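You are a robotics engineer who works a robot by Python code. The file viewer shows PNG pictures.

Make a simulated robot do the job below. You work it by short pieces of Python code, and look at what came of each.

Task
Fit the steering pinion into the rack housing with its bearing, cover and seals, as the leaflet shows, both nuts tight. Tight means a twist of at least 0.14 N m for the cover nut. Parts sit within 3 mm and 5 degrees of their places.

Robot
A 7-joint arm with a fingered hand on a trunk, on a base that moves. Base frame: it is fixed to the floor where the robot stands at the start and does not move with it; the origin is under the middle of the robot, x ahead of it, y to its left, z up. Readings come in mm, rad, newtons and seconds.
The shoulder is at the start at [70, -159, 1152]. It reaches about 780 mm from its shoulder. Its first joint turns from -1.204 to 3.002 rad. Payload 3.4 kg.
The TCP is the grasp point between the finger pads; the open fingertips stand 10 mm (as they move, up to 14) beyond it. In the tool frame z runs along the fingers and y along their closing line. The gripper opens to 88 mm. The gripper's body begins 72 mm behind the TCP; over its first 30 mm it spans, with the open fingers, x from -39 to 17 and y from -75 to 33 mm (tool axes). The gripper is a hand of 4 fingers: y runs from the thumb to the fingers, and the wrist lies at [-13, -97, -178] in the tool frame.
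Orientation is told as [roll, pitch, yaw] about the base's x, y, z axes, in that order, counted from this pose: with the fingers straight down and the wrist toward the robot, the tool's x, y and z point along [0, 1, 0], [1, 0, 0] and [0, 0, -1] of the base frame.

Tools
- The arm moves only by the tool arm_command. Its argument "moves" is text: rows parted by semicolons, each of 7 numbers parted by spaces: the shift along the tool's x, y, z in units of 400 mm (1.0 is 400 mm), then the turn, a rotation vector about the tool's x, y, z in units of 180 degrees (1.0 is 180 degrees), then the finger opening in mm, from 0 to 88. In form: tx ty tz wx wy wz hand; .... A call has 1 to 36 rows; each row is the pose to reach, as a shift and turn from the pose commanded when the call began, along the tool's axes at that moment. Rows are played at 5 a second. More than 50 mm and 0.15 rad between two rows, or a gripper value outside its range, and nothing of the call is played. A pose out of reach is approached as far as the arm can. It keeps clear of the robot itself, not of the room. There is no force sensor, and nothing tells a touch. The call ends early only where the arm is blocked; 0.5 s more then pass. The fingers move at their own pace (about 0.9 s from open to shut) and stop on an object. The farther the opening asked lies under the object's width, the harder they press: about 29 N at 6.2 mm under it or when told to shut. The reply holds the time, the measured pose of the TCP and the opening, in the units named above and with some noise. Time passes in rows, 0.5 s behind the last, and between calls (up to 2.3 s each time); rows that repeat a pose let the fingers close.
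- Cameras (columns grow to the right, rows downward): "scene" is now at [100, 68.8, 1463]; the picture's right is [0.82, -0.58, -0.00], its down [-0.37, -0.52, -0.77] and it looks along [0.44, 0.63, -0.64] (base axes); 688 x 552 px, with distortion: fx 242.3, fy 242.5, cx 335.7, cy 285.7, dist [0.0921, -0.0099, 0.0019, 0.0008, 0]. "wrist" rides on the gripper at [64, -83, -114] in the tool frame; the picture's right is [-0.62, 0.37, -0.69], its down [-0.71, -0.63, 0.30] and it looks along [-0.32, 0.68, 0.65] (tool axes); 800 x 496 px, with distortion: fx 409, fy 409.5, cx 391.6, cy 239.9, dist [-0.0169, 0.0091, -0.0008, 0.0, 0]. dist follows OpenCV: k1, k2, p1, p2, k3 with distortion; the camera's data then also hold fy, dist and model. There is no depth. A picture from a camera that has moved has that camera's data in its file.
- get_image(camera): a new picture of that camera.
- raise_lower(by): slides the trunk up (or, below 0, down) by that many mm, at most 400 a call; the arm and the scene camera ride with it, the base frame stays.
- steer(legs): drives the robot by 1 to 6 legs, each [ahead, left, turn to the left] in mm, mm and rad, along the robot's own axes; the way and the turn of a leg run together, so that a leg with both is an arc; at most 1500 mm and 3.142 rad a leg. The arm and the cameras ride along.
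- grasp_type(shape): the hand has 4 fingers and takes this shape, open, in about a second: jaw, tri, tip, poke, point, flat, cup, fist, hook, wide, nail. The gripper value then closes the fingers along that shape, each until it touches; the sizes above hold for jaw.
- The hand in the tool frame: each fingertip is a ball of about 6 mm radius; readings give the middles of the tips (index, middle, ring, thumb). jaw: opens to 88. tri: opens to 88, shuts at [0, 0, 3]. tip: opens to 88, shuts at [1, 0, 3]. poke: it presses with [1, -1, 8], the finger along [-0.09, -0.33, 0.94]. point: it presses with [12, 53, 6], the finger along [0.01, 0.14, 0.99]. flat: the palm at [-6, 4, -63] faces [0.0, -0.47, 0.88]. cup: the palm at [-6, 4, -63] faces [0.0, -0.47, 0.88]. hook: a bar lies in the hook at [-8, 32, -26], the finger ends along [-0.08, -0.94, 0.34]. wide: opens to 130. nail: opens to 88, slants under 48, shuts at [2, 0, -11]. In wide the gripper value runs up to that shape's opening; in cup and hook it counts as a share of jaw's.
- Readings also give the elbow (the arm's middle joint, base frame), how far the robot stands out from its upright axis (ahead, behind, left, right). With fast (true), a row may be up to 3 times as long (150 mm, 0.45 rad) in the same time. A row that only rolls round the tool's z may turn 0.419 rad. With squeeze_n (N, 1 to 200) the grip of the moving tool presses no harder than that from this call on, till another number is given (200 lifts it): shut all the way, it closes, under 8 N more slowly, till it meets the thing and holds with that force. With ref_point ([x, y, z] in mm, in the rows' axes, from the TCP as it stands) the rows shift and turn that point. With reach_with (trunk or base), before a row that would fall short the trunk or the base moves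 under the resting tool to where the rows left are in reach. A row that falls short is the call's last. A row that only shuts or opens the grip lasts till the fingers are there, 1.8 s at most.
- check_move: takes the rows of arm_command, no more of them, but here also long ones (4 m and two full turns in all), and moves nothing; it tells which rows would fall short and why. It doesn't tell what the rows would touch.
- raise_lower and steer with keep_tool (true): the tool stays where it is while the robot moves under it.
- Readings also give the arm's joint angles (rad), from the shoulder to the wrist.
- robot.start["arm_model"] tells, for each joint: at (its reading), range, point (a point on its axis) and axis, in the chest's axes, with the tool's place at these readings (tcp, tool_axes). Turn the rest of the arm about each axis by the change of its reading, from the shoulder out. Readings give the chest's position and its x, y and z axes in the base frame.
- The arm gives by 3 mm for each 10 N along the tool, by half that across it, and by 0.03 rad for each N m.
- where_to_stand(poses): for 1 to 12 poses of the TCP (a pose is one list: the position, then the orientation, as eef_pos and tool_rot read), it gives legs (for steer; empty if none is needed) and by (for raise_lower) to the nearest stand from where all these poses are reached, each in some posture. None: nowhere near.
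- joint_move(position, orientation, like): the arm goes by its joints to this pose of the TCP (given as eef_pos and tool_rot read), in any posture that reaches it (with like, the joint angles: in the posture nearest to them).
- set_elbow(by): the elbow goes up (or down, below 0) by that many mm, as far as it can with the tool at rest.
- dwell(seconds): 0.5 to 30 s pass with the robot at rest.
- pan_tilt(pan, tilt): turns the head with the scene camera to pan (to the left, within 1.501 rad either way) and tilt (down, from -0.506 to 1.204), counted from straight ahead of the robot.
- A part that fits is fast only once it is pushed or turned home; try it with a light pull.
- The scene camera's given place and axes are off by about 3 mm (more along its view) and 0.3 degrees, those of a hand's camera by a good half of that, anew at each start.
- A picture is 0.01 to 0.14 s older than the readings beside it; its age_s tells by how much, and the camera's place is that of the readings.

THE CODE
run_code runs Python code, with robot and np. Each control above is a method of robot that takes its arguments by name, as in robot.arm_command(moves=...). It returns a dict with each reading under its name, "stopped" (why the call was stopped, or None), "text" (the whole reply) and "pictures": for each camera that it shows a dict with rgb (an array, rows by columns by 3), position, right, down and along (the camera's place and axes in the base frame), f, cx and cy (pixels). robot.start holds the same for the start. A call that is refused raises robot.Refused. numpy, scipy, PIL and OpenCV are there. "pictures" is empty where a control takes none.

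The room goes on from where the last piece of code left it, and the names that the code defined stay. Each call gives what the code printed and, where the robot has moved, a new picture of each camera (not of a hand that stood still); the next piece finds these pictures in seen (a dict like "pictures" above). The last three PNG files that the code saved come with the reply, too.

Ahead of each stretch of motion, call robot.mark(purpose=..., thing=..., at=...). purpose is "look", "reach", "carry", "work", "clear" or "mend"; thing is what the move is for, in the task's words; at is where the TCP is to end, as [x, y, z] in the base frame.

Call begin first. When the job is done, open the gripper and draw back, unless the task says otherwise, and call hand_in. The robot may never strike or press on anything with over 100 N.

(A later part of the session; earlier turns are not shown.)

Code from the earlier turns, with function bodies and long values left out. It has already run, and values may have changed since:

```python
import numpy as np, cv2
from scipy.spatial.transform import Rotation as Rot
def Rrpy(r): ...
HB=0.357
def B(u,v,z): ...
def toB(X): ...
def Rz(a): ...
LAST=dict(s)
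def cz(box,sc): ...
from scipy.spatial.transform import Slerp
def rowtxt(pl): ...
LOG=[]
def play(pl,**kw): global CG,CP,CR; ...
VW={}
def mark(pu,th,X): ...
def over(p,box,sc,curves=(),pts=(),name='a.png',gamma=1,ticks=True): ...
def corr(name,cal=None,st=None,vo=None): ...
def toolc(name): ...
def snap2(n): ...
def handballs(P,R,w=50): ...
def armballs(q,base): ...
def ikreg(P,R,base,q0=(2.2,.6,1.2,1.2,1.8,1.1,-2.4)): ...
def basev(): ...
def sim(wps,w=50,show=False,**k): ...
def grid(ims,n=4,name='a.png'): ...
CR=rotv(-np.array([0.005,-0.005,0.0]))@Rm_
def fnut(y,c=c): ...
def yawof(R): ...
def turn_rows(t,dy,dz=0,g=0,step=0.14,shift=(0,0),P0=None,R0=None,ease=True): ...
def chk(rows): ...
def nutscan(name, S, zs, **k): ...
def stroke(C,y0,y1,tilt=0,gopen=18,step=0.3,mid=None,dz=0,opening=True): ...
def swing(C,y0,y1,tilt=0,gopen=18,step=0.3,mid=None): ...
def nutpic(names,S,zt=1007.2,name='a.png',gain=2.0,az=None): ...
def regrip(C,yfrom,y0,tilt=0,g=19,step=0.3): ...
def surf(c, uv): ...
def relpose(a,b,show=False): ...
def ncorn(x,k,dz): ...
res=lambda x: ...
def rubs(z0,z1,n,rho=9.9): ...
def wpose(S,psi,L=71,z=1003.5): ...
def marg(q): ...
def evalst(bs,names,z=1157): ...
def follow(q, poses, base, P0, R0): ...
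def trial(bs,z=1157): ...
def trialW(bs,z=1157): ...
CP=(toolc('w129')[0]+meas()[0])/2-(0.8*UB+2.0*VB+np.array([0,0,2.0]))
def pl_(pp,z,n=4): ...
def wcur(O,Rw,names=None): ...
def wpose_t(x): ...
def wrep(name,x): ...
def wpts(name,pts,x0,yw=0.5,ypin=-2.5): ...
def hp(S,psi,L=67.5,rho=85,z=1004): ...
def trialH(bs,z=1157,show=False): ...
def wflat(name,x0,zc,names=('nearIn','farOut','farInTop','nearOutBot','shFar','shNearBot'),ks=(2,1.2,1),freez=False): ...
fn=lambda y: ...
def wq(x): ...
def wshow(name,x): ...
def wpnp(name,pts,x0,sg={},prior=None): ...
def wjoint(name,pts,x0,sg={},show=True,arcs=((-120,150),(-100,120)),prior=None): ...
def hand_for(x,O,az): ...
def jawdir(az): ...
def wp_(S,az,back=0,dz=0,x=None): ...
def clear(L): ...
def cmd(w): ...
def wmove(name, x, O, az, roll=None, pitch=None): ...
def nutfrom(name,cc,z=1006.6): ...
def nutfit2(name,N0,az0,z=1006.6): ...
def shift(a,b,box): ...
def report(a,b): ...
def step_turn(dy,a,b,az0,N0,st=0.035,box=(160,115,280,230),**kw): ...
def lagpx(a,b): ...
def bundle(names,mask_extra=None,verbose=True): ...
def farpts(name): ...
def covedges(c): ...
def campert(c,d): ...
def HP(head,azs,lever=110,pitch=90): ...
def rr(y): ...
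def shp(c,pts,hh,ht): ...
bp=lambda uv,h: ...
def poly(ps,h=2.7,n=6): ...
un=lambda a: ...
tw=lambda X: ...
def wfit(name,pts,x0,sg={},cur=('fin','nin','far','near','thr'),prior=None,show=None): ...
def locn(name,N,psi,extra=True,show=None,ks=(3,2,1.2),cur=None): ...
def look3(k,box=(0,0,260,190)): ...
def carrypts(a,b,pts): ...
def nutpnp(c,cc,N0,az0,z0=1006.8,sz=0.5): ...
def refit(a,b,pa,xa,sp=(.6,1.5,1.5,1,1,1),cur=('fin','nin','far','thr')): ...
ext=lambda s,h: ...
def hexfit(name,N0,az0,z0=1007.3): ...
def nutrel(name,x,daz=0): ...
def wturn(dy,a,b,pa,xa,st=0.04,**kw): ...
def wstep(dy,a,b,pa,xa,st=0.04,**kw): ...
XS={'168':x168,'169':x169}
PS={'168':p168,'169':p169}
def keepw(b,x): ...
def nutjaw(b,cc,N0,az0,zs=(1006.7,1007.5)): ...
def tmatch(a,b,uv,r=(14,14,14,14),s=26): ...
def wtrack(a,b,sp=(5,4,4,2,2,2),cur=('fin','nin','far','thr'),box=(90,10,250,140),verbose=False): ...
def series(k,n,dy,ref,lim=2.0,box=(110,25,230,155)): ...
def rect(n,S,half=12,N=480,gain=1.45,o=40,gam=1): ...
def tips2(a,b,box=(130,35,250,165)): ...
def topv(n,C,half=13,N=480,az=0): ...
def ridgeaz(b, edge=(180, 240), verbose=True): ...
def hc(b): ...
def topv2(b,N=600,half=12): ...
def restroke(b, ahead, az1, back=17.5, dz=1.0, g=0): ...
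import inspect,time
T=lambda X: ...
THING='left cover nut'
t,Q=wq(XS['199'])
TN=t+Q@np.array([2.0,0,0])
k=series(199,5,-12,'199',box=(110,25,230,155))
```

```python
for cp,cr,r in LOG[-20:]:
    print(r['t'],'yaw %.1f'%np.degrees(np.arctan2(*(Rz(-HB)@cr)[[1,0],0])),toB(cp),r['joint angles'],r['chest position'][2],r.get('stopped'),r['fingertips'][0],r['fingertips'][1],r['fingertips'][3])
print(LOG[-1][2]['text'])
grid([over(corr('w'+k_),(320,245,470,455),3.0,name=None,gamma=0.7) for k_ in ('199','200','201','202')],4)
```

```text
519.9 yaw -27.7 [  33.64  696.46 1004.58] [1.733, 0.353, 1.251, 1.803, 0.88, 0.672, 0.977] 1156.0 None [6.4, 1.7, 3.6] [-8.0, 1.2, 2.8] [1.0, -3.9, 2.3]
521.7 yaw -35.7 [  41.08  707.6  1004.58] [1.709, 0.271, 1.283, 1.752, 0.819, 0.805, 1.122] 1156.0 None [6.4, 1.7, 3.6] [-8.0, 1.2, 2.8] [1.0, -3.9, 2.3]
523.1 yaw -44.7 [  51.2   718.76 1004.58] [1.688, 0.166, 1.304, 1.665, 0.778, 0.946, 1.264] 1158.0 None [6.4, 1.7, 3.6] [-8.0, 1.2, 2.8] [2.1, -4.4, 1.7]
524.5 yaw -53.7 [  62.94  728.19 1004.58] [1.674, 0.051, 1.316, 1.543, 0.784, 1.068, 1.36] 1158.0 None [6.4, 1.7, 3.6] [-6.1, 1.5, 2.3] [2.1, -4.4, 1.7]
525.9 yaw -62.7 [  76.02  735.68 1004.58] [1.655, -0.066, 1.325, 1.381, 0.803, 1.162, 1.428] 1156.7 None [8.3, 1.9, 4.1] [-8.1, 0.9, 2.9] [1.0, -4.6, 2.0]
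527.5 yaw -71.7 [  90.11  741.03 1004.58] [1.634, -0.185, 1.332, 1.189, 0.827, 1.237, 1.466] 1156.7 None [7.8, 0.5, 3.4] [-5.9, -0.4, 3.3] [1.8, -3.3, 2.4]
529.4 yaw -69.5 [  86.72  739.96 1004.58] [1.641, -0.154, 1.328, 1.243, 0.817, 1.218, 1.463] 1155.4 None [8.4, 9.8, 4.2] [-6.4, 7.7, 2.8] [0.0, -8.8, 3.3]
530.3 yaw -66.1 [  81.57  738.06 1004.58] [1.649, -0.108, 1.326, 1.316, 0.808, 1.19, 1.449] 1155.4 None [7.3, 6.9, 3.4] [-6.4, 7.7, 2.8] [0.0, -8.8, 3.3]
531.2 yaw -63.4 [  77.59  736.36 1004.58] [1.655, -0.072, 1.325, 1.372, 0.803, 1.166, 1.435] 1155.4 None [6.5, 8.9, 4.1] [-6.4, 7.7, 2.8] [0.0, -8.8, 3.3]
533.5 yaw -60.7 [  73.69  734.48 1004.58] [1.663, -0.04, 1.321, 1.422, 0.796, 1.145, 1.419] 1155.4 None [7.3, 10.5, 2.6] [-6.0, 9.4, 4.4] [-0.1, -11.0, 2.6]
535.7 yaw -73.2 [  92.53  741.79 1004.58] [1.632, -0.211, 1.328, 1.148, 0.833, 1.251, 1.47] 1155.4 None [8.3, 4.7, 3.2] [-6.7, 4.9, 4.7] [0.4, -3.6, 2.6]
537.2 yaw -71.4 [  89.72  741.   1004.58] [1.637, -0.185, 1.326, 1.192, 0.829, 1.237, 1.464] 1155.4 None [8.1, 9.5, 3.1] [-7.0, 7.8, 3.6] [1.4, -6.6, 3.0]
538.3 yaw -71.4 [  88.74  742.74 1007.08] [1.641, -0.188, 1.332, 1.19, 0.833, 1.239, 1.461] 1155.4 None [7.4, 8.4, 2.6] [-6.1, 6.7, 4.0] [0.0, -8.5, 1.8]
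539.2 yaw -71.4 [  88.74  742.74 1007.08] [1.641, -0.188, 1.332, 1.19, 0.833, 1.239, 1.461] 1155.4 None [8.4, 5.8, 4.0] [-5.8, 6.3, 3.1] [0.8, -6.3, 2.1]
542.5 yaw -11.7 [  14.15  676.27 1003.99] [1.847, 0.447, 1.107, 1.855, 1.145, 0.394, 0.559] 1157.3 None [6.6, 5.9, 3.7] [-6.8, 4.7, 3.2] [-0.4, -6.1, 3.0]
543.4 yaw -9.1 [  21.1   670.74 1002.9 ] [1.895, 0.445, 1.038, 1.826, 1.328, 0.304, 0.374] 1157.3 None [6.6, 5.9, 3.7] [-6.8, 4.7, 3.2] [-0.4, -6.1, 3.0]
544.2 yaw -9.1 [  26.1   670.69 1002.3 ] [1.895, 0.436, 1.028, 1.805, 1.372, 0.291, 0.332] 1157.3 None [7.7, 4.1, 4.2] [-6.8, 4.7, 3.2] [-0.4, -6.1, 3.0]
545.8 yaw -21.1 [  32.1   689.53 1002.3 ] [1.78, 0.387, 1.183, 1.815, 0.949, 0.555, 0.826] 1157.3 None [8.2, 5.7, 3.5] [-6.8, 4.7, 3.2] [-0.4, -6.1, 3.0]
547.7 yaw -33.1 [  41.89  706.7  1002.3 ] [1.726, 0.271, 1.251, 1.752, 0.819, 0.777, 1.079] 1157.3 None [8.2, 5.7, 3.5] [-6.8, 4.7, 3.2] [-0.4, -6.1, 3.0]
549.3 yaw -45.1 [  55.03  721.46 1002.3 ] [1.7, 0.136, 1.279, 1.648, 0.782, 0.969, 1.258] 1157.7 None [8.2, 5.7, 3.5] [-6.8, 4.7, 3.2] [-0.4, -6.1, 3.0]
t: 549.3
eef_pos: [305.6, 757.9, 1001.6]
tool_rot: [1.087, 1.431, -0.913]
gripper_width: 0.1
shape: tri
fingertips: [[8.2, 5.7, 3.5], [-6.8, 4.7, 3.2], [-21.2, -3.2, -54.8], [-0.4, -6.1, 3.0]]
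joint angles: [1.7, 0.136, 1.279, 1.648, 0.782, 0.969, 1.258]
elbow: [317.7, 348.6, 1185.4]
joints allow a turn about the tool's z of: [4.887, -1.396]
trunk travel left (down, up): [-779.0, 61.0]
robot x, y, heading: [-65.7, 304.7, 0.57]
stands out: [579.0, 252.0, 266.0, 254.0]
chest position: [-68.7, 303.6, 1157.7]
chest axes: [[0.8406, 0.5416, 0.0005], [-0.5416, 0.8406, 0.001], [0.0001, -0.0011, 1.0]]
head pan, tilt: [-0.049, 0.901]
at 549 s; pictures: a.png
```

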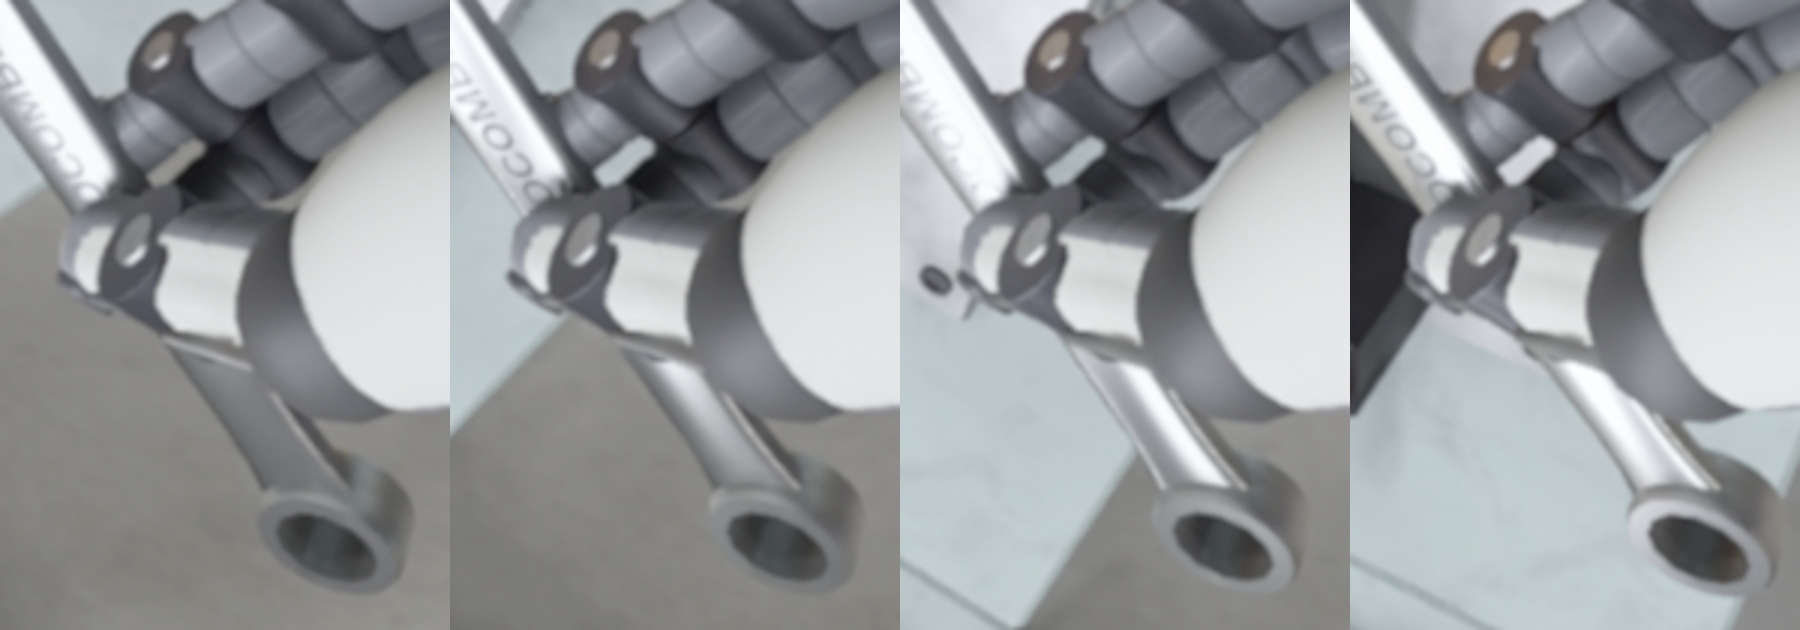

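```python
rows=turn_rows(TN,4.2,step=0.045);mark('work',THING,rows[-1][0]);play(rows);snap2('205');print(LAST['fingertips'])
P,R=toolc('w205');print((CR.T@(P-CP)).round(1))
wtrack('204','205',sp=(1,2,3.5,1.5,3,1.5),box=None);ridgeaz('205')
tips2('204','205',box=(120,30,240,160))
```

```text
t 550.4 tcp [  49.5   722.77 1002.7 ] meas-cmd [-0.58  6.16  0.4 ] rot [0.0026, -0.01, 0.001] w 0.1 q [1.707, 0.178, 1.271, 1.684, 0.784, 0.909, 1.206] chest z 1157.4
[[8.2, 5.7, 3.5], [-6.8, 4.7, 3.2], [-21.2, -3.2, -54.8], [-0.4, -6.1, 3.0]]
[-1.7 -1.5  3.4]
res [-0.1, -0.1, 0.1, -0.1, 0.0, 0.2, 0.0, 0.0, -0.0, 0.2] edge med 0.21 sd [0.09 0.4  0.51 0.4  0.26 0.22]
w205 x [92.03, 10.33, -4.15, 3.81, 5.16, 6.64] | at pinch [ 2.4 -0.4  3.6] lever 90.6 | head [ 117.85  656.25 1005.39] jaw az -31.4 pitch 1.0 roll -0.6
205 jaw az -31.4 nut az -35.4 -32.0 rel -4.0 -0.6 r 5.9 7.5
at 550 s; pictures: scene, wrist, a.png
```

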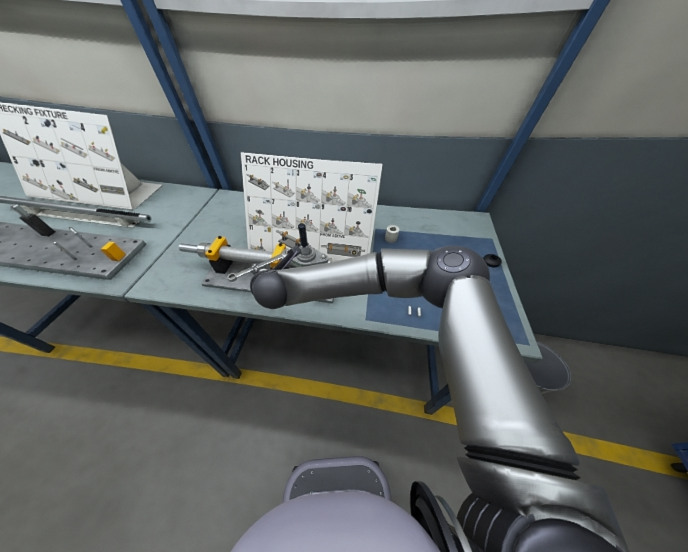

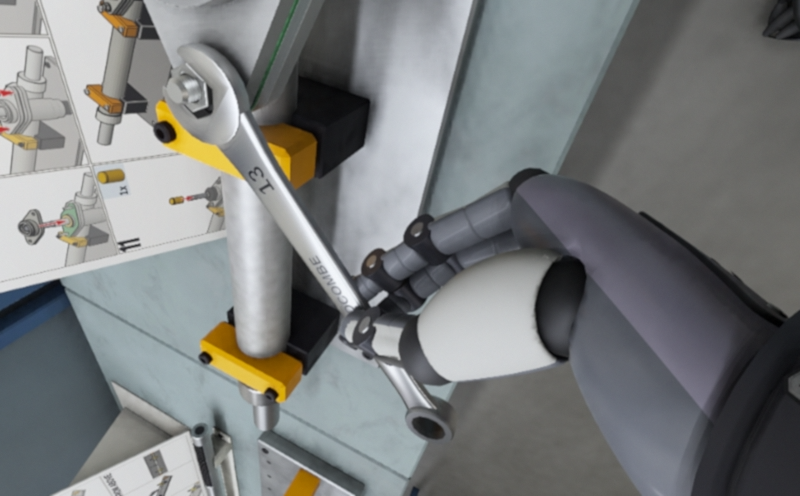

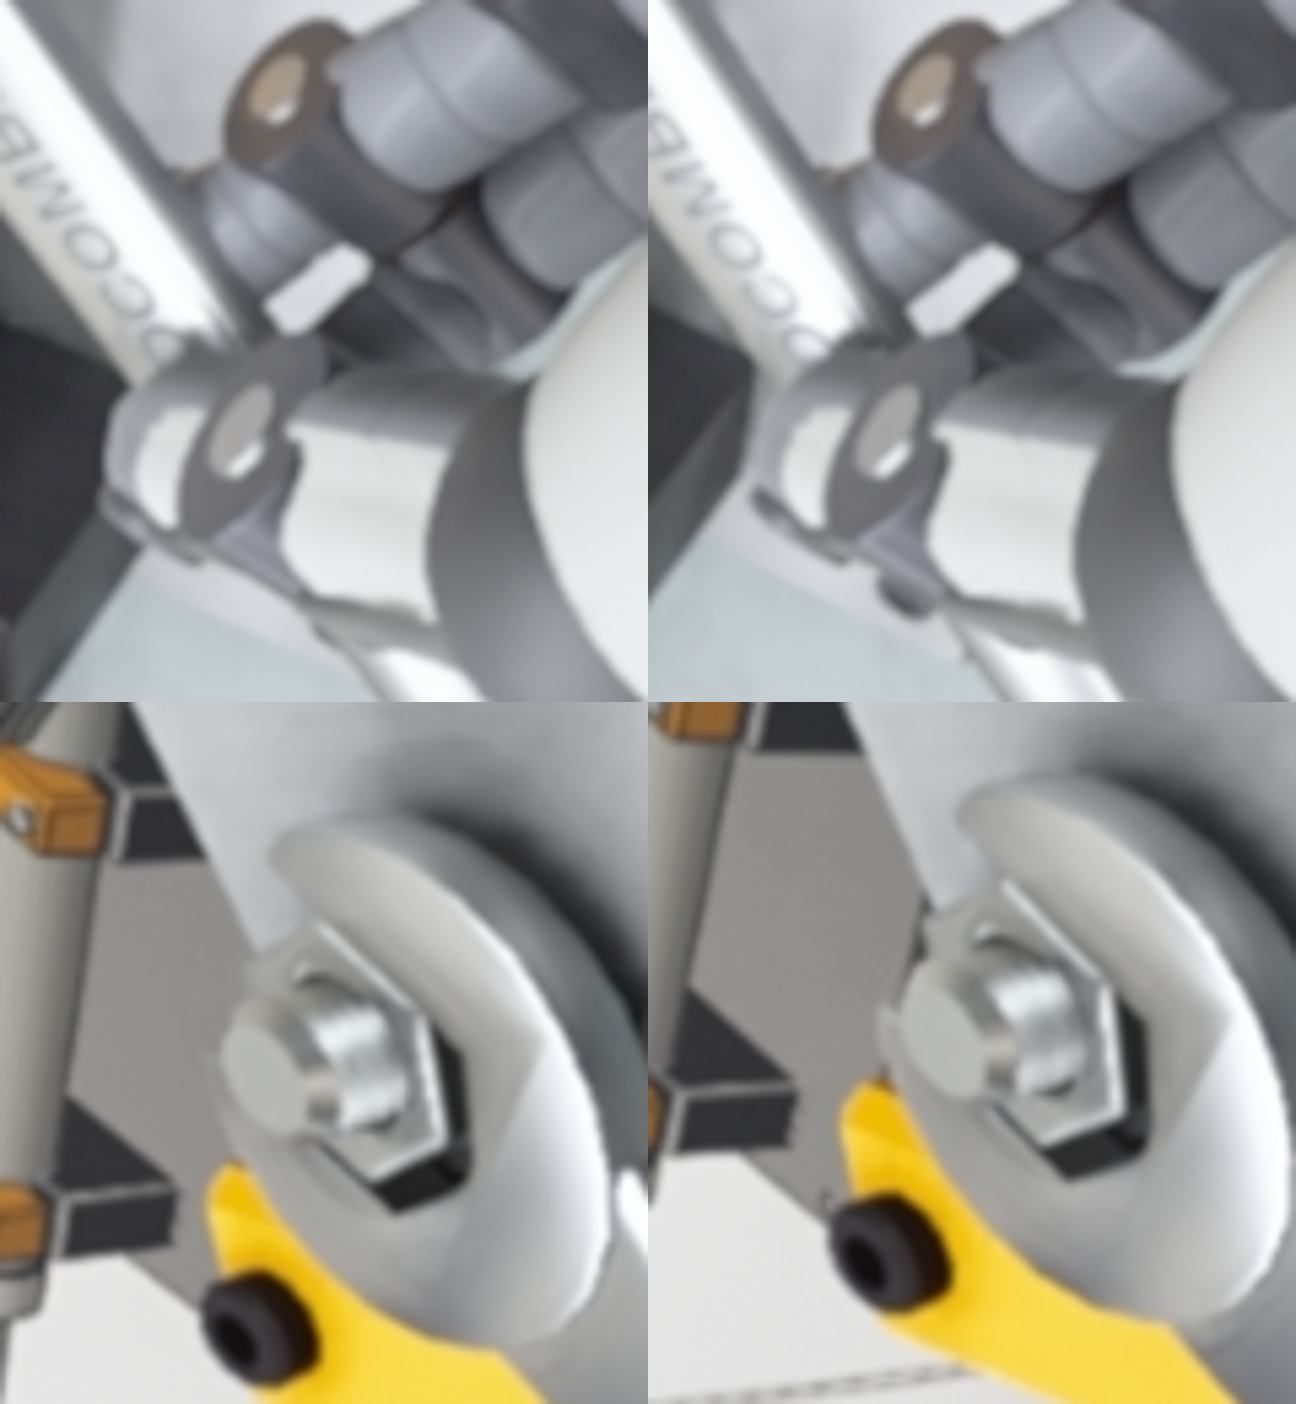

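```python
from scipy.interpolate import PchipInterpolator
def headpath(b,K,step=30,rstep=0.11,acc=3,lev=(0.15,0.6)):
    # K rows: u,v,z,az (first = present); smooth path of the wrench head
    name='w'+b;x=XS[b];K=np.array(K,float);s=np.r_[0,np.cumsum(np.linalg.norm(np.diff(K[:,:3],axis=0),axis=1)+1e-3)];F=PchipInterpolator(s/s[-1],K)
    def pose(q):
        k=F(q);w0=wmove(name,x,B(*k[:3]),k[3]);w1=wmove(name,x,B(*k[:3]),k[3],roll=0);a=float(np.clip((q-lev[0])/(lev[1]-lev[0]),0,1))
        return w0[0]+(w1[0]-w0[0])*a,Slerp([0,1],Rot.from_matrix([w0[1],w1[1]]))(a).as_matrix(),0
    ts=np.linspace(0,1,301);W=[pose(q) for q in ts];X=np.array([w[0] for w in W]);RR=Rot.from_matrix([w[1] for w in W])
    st=step(ts[:-1]*s[-1],s[-1]) if callable(step) else step
    c=np.r_[0,np.cumsum(np.maximum(np.linalg.norm(np.diff(X,axis=0),axis=1)/st,(RR[1:]*RR[:-1].inv()).magnitude()/rstep))]
    for N in range(1,200):
        v=np.minimum(1,np.minimum((np.arange(N)+1)/acc,(N-np.arange(N))/acc))
        if v.sum()>=c[-1]:break
    return [pose(q) for q in np.interp(np.cumsum(v)/v.sum()*c[-1],c,ts)]
def headof(b):
    P,R=toolc('w'+b);t,Q=wq(XS[b]);Rw=Rz(-HB)@R@Q;return np.r_[toB(P+R@t),np.degrees(np.arctan2(Rw[1,0],Rw[0,0]))]
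h=headof('205');d=np.array([np.cos(np.radians(-30.5)),np.sin(np.radians(-30.5))])
NR=np.array([118.35,561.3]);e=np.array([np.cos(np.radians(47)),np.sin(np.radians(47))])
K=[h,[*(h[:2]-7*d),h[2],-29.8],[*(h[:2]-16*d),h[2]+0.5,-29.6],[*(h[:2]-27*d),h[2]+3,-27],[72,652,1012,-12],[66,609,1013,10],[74,562,1012,34],[*(NR-36*e+[0,3]),1008,46],[*(NR-21*e),1005.2,48]]
rows=headpath('205',K,step=lambda s,S:np.clip(8+np.maximum(s-14,0)*0.8,8,32))
for r_ in rows: print(toB(r_[0]),toB(r_[0]+r_[1]@wq(XS['205'])[0]))
chk(rows);print(robot.check_move(moves=rowtxt(rows))['text'])
```

```text
[  47.57  716.89 1002.3 ] [ 115.06  653.36 1003.59]
[  42.68  718.08 1002.3 ] [ 111.2   655.66 1003.59]
[  36.04  721.69 1002.65] [ 104.74  659.47 1003.93]
[  26.07  725.37 1004.57] [  96.53  665.14 1005.85]
[   9.43  716.25 1007.07] [  85.09  662.7  1008.19]
[  -4.45  700.3  1008.63] [  76.37  654.91 1009.56]
[ -13.23  682.94 1009.57] [  71.88  646.19 1010.29]
[ -18.67  663.4  1010.21] [  69.79  635.7  1010.7 ]
[ -22.5   641.96 1010.74] [  68.36  623.6  1011.01]
[ -24.52  620.   1011.13] [  67.76  611.19 1011.17]
[ -24.53  598.71 1011.35] [  68.17  599.54 1011.18]
[ -22.46  577.66 1011.4 ] [  69.65  588.12 1011.05]
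[ -18.52  556.75 1011.16] [  72.01  576.73 1010.8 ]
[ -12.78  536.03 1010.8 ] [  75.17  565.31 1010.44]
[  -4.56  515.09 1010.12] [  79.87  553.35 1009.77]
[   9.39  493.44 1008.3 ] [  89.39  540.28 1007.94]
[  24.08  484.93 1005.74] [ 100.64  537.2  1005.39]
[  32.22  490.37 1003.75] [ 107.7   544.18 1003.39]
18 every row is in reach
every row is in reach
fingertips at the last pose, as now bent (base frame): [[371.0, 547.0, 998.0], [364.0, 533.0, 997.0], [405.0, 491.0, 1009.0], [366.0, 539.0, 1009.0]]
at 550 s; pictures: scene, wrist
```

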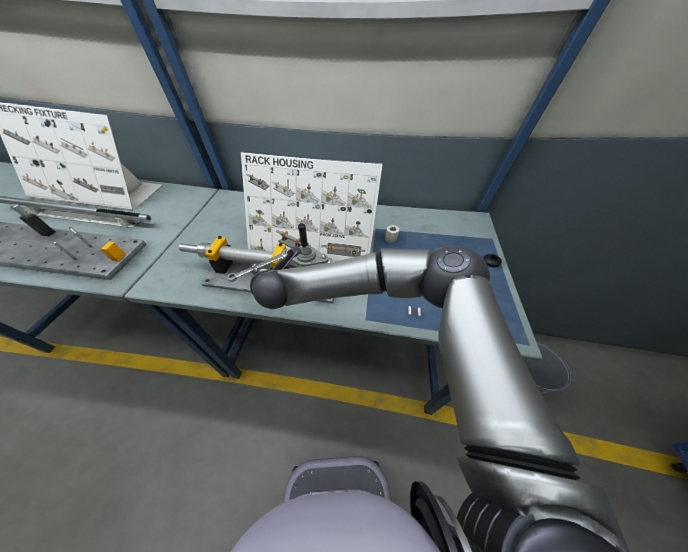

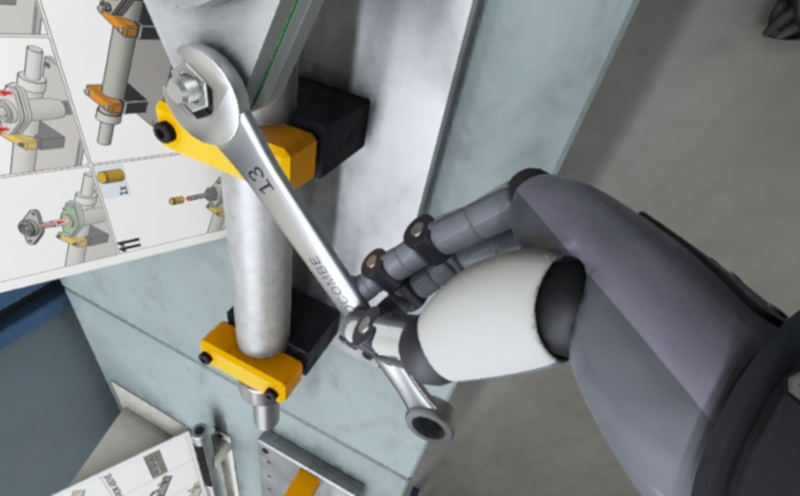

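```python
def wmove(name,x,O,az,roll=None,pitch=None):
    # command pose that brings the held jaw to centre O with azimuth az (level); steady offset kept fixed in the room
    P,R=toolc(name);t,Q=wq(x);Rw=R@Q;Ow=P+R@t
    if roll is None:
        a=Rw[:,0];dQ=Rz(HB+np.radians(az)-np.arctan2(a[1],a[0]))
    else: dQ=Rz(HB+np.radians(az))@Rw.T
    return O+dQ@(P-Ow)-(P-VW[name]['CP']),dQ@VW[name]['CR'],0
rows=headpath('205',K,step=lambda s,S:np.clip(8+np.maximum(s-14,0)*0.8,8,32))
print(toB(rows[0][0]),toB(rows[-1][0]),toB(CP));chk(rows)
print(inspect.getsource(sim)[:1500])
```

```text
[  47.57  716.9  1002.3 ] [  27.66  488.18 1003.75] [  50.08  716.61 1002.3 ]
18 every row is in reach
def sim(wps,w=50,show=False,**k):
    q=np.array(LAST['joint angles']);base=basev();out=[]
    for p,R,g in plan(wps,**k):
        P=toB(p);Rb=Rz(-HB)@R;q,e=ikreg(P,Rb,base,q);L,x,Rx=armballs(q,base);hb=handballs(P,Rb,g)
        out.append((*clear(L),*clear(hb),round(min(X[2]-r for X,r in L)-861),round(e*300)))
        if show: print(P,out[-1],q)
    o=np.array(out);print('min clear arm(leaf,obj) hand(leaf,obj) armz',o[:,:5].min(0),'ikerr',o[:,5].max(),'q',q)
at 550 s; pictures: scene, wrist
```

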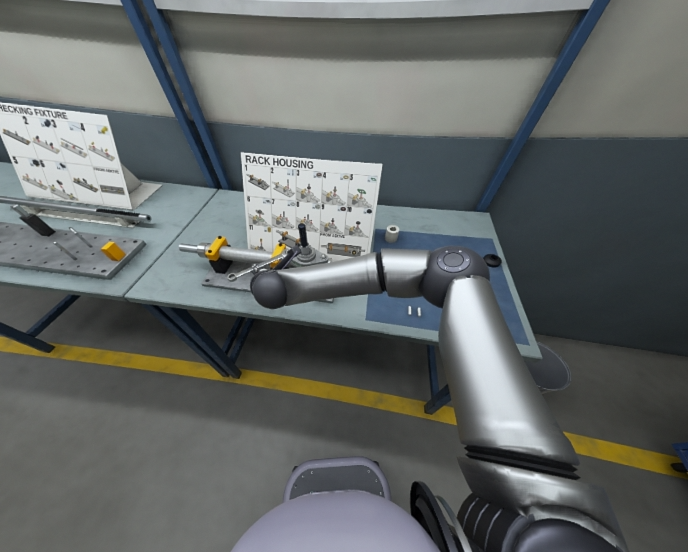

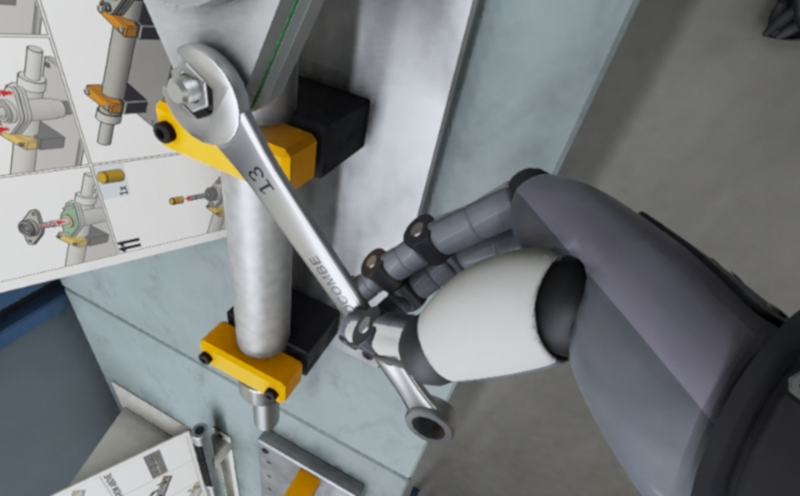

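```python
def simrows(rows,show=True):
    q=np.array(LAST['joint angles']);base=basev()
    for p,R,g in rows:
        P=toB(p);Rb=Rz(-HB)@R;q,e=ikreg(P,Rb,base,q);L,x,Rx=armballs(q,base);hb=handballs(P,Rb,g)
        if show: print(P.round(0),np.round((*clear(L),*clear(hb),round(min(X[2]-r for X,r in L)-861),round(e*300))),np.round(q,2))
simrows(rows)
```

```text
[  48.  717. 1002.] [344 139 215  71 196   0] [1.71 0.2  1.27 1.71 0.79 0.9  1.2 ]
[  43.  718. 1002.] [346 142 219  74 196   0] [1.71 0.21 1.27 1.72 0.79 0.89 1.19]
[  36.  722. 1003.] [352 149 225  80 197   0] [1.71 0.19 1.27 1.73 0.78 0.91 1.21]
[  26.  725. 1005.] [359 156 235  87 198   0] [1.72 0.19 1.28 1.75 0.79 0.9  1.2 ]
[   9.  717. 1007.] [365 162 250  93 201   0] [1.73 0.26 1.27 1.84 0.79 0.85 1.15]
[  -5.  701. 1009.] [365 167 263  98 203   0] [1.76 0.35 1.25 1.94 0.81 0.77 1.07]
[ -14.  683. 1010.] [360 168 272 100 204   0] [1.79 0.44 1.22 2.   0.86 0.66 0.96]
[ -20.  664. 1010.] [352 170 277 101 205   0] [1.85 0.53 1.15 2.05 0.96 0.53 0.79]
[ -25.  642. 1011.] [341 173 279 105 206   0] [1.94 0.59 1.04 2.07 1.14 0.37 0.56]
[ -27.  620. 1011.] [328 177 276 110 206   0] [2.11 0.59 0.84 2.07 1.65 0.17 0.04]
[ -27.  599. 1011.] [313 181 271 114 207   0] [ 1.93  0.77  1.03  2.05  1.96  0.37 -0.49]
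[ -26.  577. 1011.] [298 186 260 120 207   0] [ 1.81  0.87  1.17  2.    2.12  0.54 -0.8 ]
[ -22.  556. 1011.] [281 192 248 125 207   0] [ 1.73  0.93  1.26  1.94  2.24  0.7  -1.04]
[ -17.  535. 1011.] [265 199 234 129 207   0] [ 1.68  0.95  1.32  1.85  2.33  0.85 -1.23]
[  -9.  514. 1010.] [248 206 218 134 206   0] [ 1.64  0.95  1.36  1.75  2.4   1.01 -1.4 ]
[   5.  492. 1008.] [227 215 199 139 204   0] [ 1.62  0.92  1.38  1.6   2.45  1.17 -1.56]
[  19.  483. 1006.] [207 215 181 136 202   0] [ 1.6   0.86  1.39  1.46  2.47  1.28 -1.66]
[  28.  488. 1004.] [194 207 171 127 200   0] [ 1.59  0.81  1.4   1.39  2.48  1.31 -1.69]
at 550 s; pictures: none, as the robot has not moved
```

```python
THING='right cover nut'
mark('carry','wrench',rows[-1][0]);play(rows);snap2('206');print(LAST['fingertips'])
wtrack('205','206',sp=(2,3,4,2,3,2),box=(70,5,240,150),verbose=True)
```

```text
t 554.7 tcp [  28.2   493.67 1003.5 ] meas-cmd [ 0.54  5.49 -0.25] rot [0.0056, -0.0064, 0.0053] w 0.1 q [1.581, 0.805, 1.417, 1.395, 2.463, 1.309, -1.679] chest z 1157.3
[[7.7, 5.4, 3.9], [-8.2, 5.4, 2.8], [-21.2, -3.2, -54.8], [-0.4, -6.1, 3.0]]
three [-3.33  1.92  0.8 ] one [-3.12  1.49  0.79] hl [-5.08  2.19  0.95] E [14.98 13.11  0.63] ring [3.85 0.32 0.69] res [0.1, -0.0, 0.1, 0.0, -0.0, 0.3] edge med 0.24 sd [0.1  0.46 0.59 0.39 0.6  0.47]
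w206 x [92.24, 10.97, -0.56, 3.34, 3.05, 6.97] | at pinch [ 2.4 -0.2  3.9] lever 90.6 | head [ 101.55  550.27 1002.32] jaw az 50.2 pitch -0.5 roll 1.2
at 555 s; pictures: scene, wrist, a.png
```

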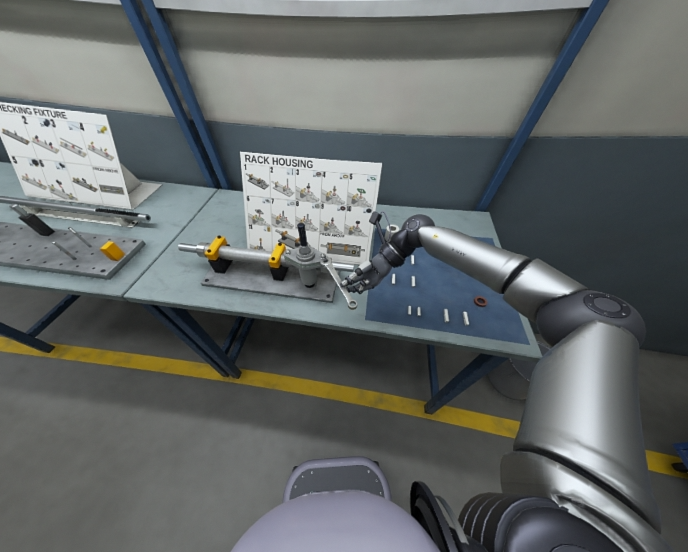

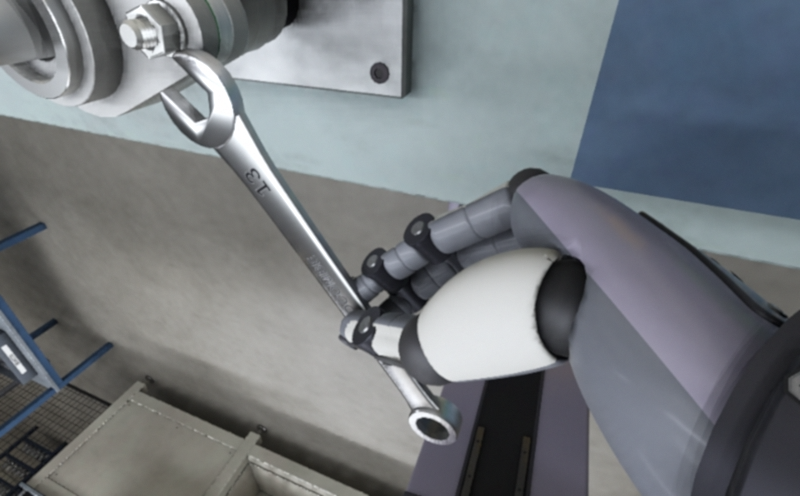

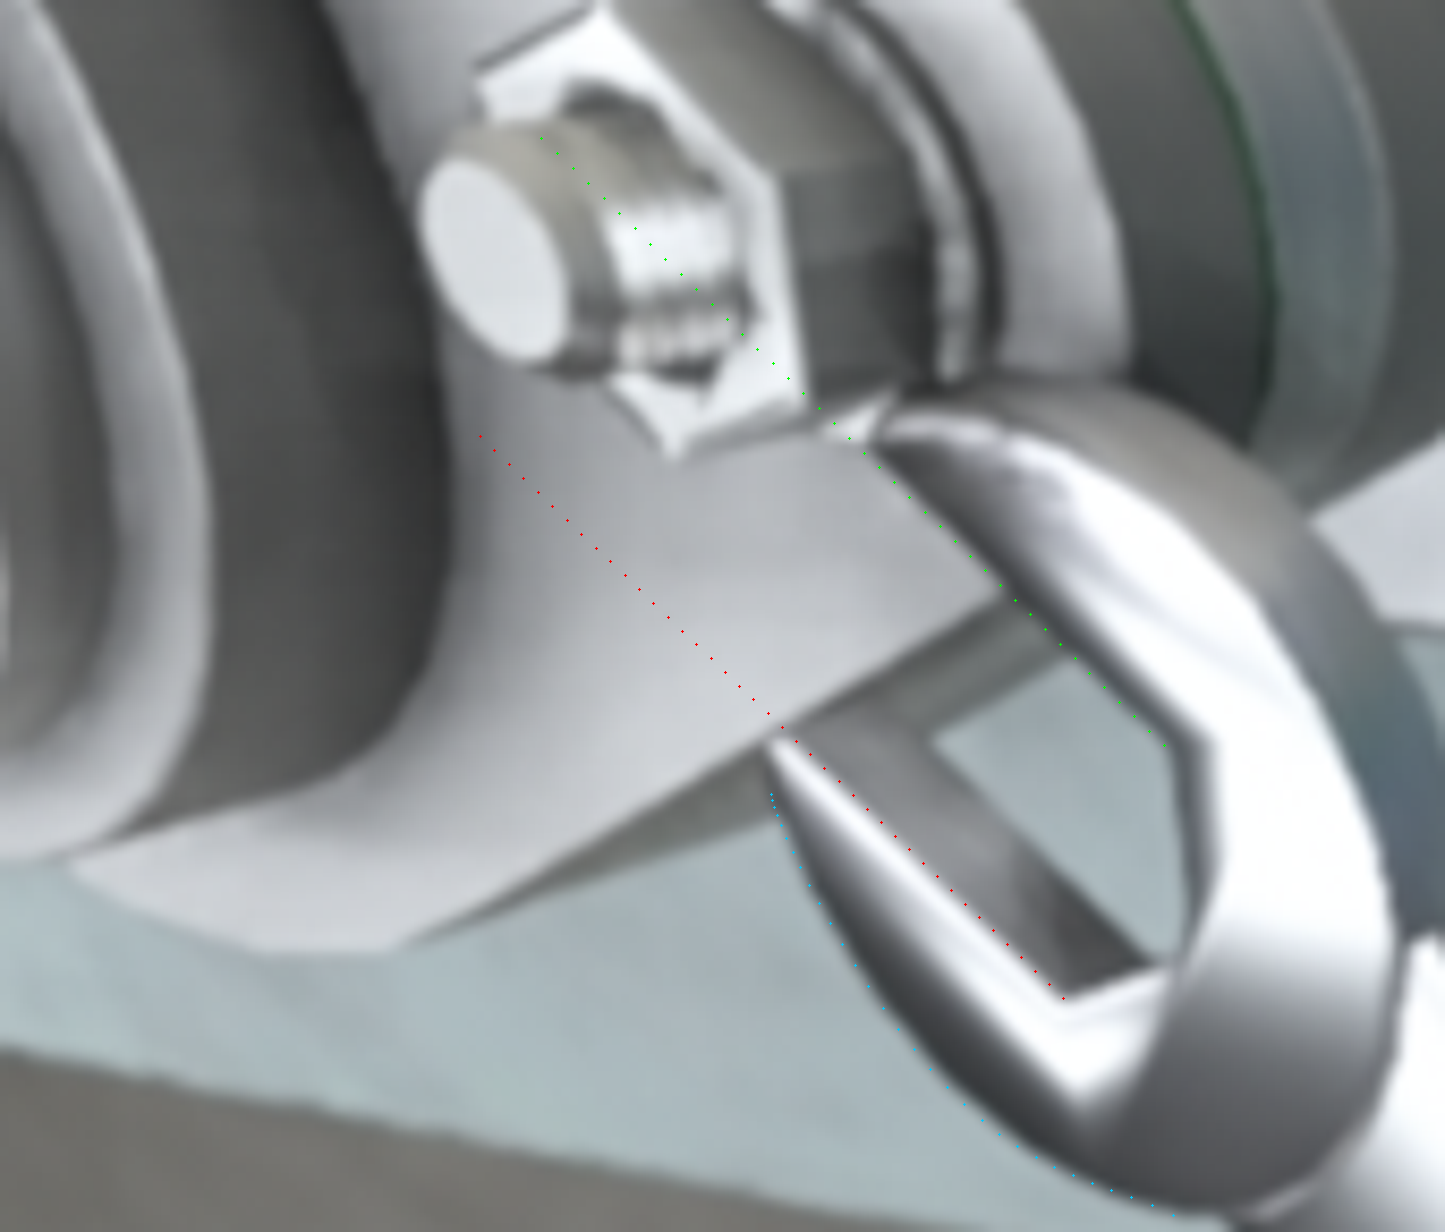

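```python
pb={n:PS['205'][n]+np.array(s) for n,s in dict(three=(-3.33,1.92),one=(-3.12,1.49),hl=(-5.08,2.19),ring=(3.85,0.32)).items()}
x=wfit('w206',pb,XS['206'],sg=dict(ring=1.0,hl=1),cur=('fin','nin','far','thr'),prior=lambda x:(x-XS['205'])/np.array((2,1,4,1.5,3,0.8)));keepw('206',x)
f=cz((70,5,240,150),8.5)
cc={120:f(675,460),180:f(808,405),240:f(775,178),300:f(600,5),0:f(476,75)}
out=nutjaw('206',cc,NR,47,zs=(1005.7,1006.5,1007.3))
```

```text
res [0.2, -0.0, 0.1, 0.1, -0.1, 0.3, -0.0, -0.0] edge med 0.27 sd [0.09 0.4  0.51 0.38 0.26 0.22]
w206 x [92.23, 10.88, -0.67, 3.28, 3.04, 6.95] | at pinch [ 2.4 -0.2  3.8] lever 90.6 | head [ 101.59  550.17 1002.42] jaw az 50.2 pitch -0.4 roll 1.2
nut [ 119.46  560.68 1005.7    47.81    7.36] res [ 0.4  0.3 -0.4  0.2 -0.3 -0.1  0.3 -0.2  0.1 -0.2 -0.  -0.2]
   nut in jaw frame [19.46 -7.08  3.4 ]
nut [ 119.6   559.7  1006.5    47.81    7.31] res [ 0.4  0.3 -0.4  0.2 -0.3 -0.1  0.3 -0.2  0.  -0.2 -0.  -0.4]
   nut in jaw frame [18.78 -7.83  4.18]
nut [ 119.74  558.72 1007.3    47.81    7.26] res [ 0.4  0.4 -0.4  0.3 -0.3 -0.1  0.3 -0.3 -0.  -0.2 -0.  -0.6]
   nut in jaw frame [18.11 -8.57  4.95]
at 555 s; pictures: none, as the robot has not moved
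```

```python
def approach(b,N,azn,z,back=(17.5,13,7.5),lat=-0.6):
    e=np.array([np.cos(np.radians(azn)),np.sin(np.radians(azn))]);n=np.array([-e[1],e[0]])
    return [wmove('w'+b,XS[b],B(*(np.array(N)-s*e+lat*n),z),azn+1.2,roll=0) for s in back]
rows=approach('206',(119.5,560.3),47.8,1004.6,back=(18.5,16.5,12,7.5));print([toB(r[0]) for r in rows]);chk(rows)
mark('work',THING,rows[-1][0]);play(rows);snap2('207');print(LAST['fingertips'])
wtrack('206','207',sp=(1.5,2,2.5,1.5,1.5,1.5),box=(85,20,245,150),verbose=True)
```

```text
[array([  32.37,  485.8 , 1005.12]), array([  33.71,  487.28, 1005.12]), array([  36.73,  490.62, 1005.12]), array([  39.75,  493.95, 1005.12])]
4 every row is in reach
t 556.0 tcp [  39.35  497.52 1005.  ] meas-cmd [-0.41  3.57 -0.12] rot [0.0011, -0.0082, 0.0021] w 0.1 q [1.569, 0.775, 1.428, 1.337, 2.48, 1.309, -1.688] chest z 1157.3
[[7.7, 5.4, 3.9], [-5.9, 4.9, 2.5], [-21.2, -3.2, -54.8], [-0.4, -6.1, 3.0]]
three [-2.76  1.81  0.97] one [-2.53  1.67  0.93] hl [-4.09  2.26  0.99] E [-1.15  0.63  0.96] ring [ 2.39 -1.28  0.94] res [-0.2, 0.3, -0.1, 0.2, -0.5, 0.2, 0.0, -0.0, 0.3, -0.3] edge med 0.20 sd [0.09 0.41 0.54 0.48 0.29 0.24]
w207 x [92.41, 9.97, 0.94, 2.1, 1.93, 6.29] | at pinch [ 2.4 -0.   3.8] lever 90.6 | head [ 112.8   555.24 1005.59] jaw az 49.8 pitch 0.4 roll 1.4
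at 556 s; pictures: scene, wrist, a.png
```

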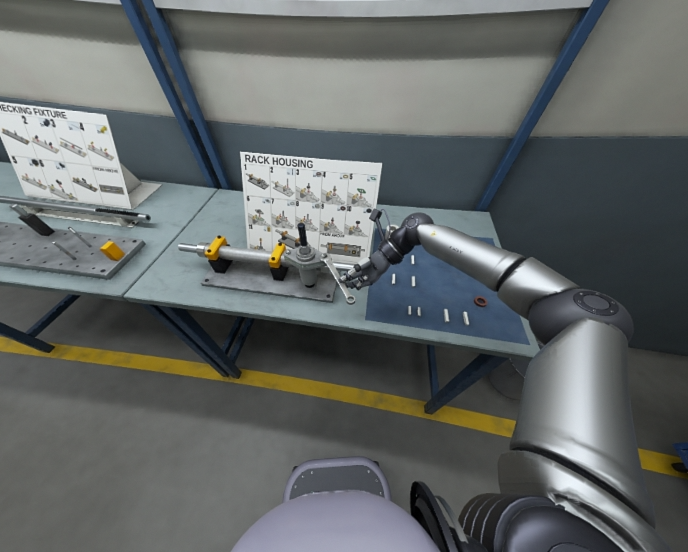

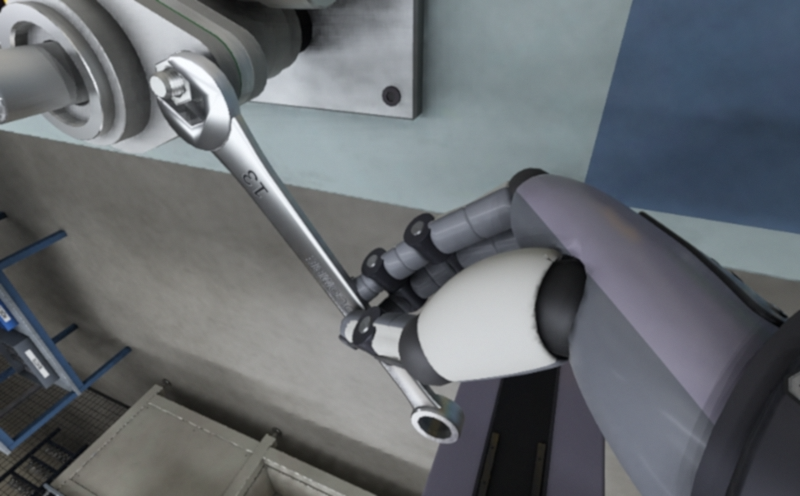

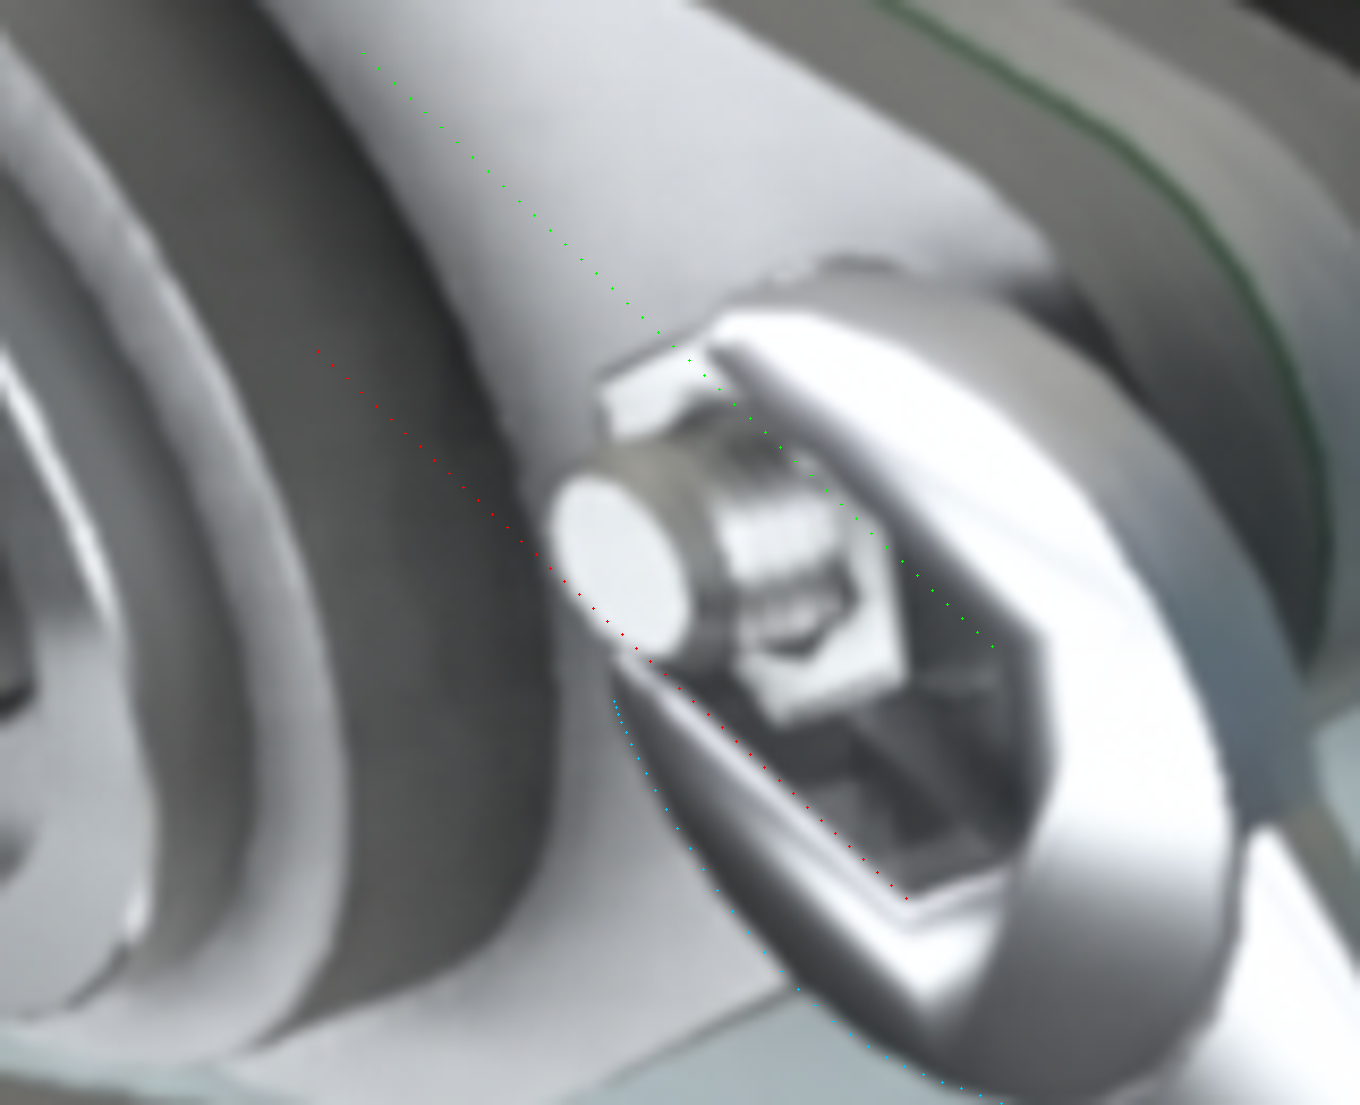

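```python
f=cz((85,20,245,150),8.5)
cc={120:f(780,725),180:f(908,680),0:f(600,385)}
out=nutjaw('207',cc,NR,47,zs=(1005.7,1006.5))
d=jawdir(48.5)
rows=[(CP+2.8*d+[0,0,-0.6],CR.copy(),0),(CP+5.4*d+[0,0,-1.2],CR.copy(),0)]
mark('work',THING,rows[-1][0]);play(rows);snap2('208');print(LAST['fingertips'])
wtrack('207','208',sp=(1.5,2,2.5,1.5,1.5,1.5),box=(85,20,245,150));ridgeaz('208')
```

```text
nut [ 117.63  561.51 1005.7    47.83    7.4 ] res [ 0.5  0.2 -0.6  0.1  0.1 -0.3 -0.  -0. ]
   nut in jaw frame [7.91 0.35 0.11]
nut [ 117.87  560.54 1006.5    47.88    7.36] res [ 0.5  0.2 -0.5  0.1  0.  -0.3 -0.  -0.2]
   nut in jaw frame [ 7.32 -0.48  0.89]
t 556.7 tcp [  42.99  502.14 1004.6 ] meas-cmd [-0.34  4.14  0.68] rot [0.0008, -0.0072, 0.0011] w 0.1 q [1.566, 0.752, 1.428, 1.306, 2.482, 1.314, -1.693] chest z 1157.3
[[7.7, 5.4, 3.9], [-5.9, 4.9, 2.5], [-21.2, -3.2, -54.8], [-0.4, -6.1, 3.0]]
res [0.2, -0.1, 0.3, -0.1, 0.3, -0.4, 0.0, 0.1, -0.4, 0.2] edge med 0.24 sd [0.1  0.6  0.76 0.5  0.34 0.29]
w208 x [92.43, 9.33, 0.8, 2.48, 1.9, 6.12] | at pinch [ 2.4 -0.4  3.6] lever 90.6 | head [ 117.96  558.45 1005.89] jaw az 49.9 pitch 0.7 roll 1.1
208 jaw az 49.9 nut az 45.0 47.7 rel -4.9 -2.3 r 6.9 7.4
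at 557 s; pictures: scene, wrist, a.png
```

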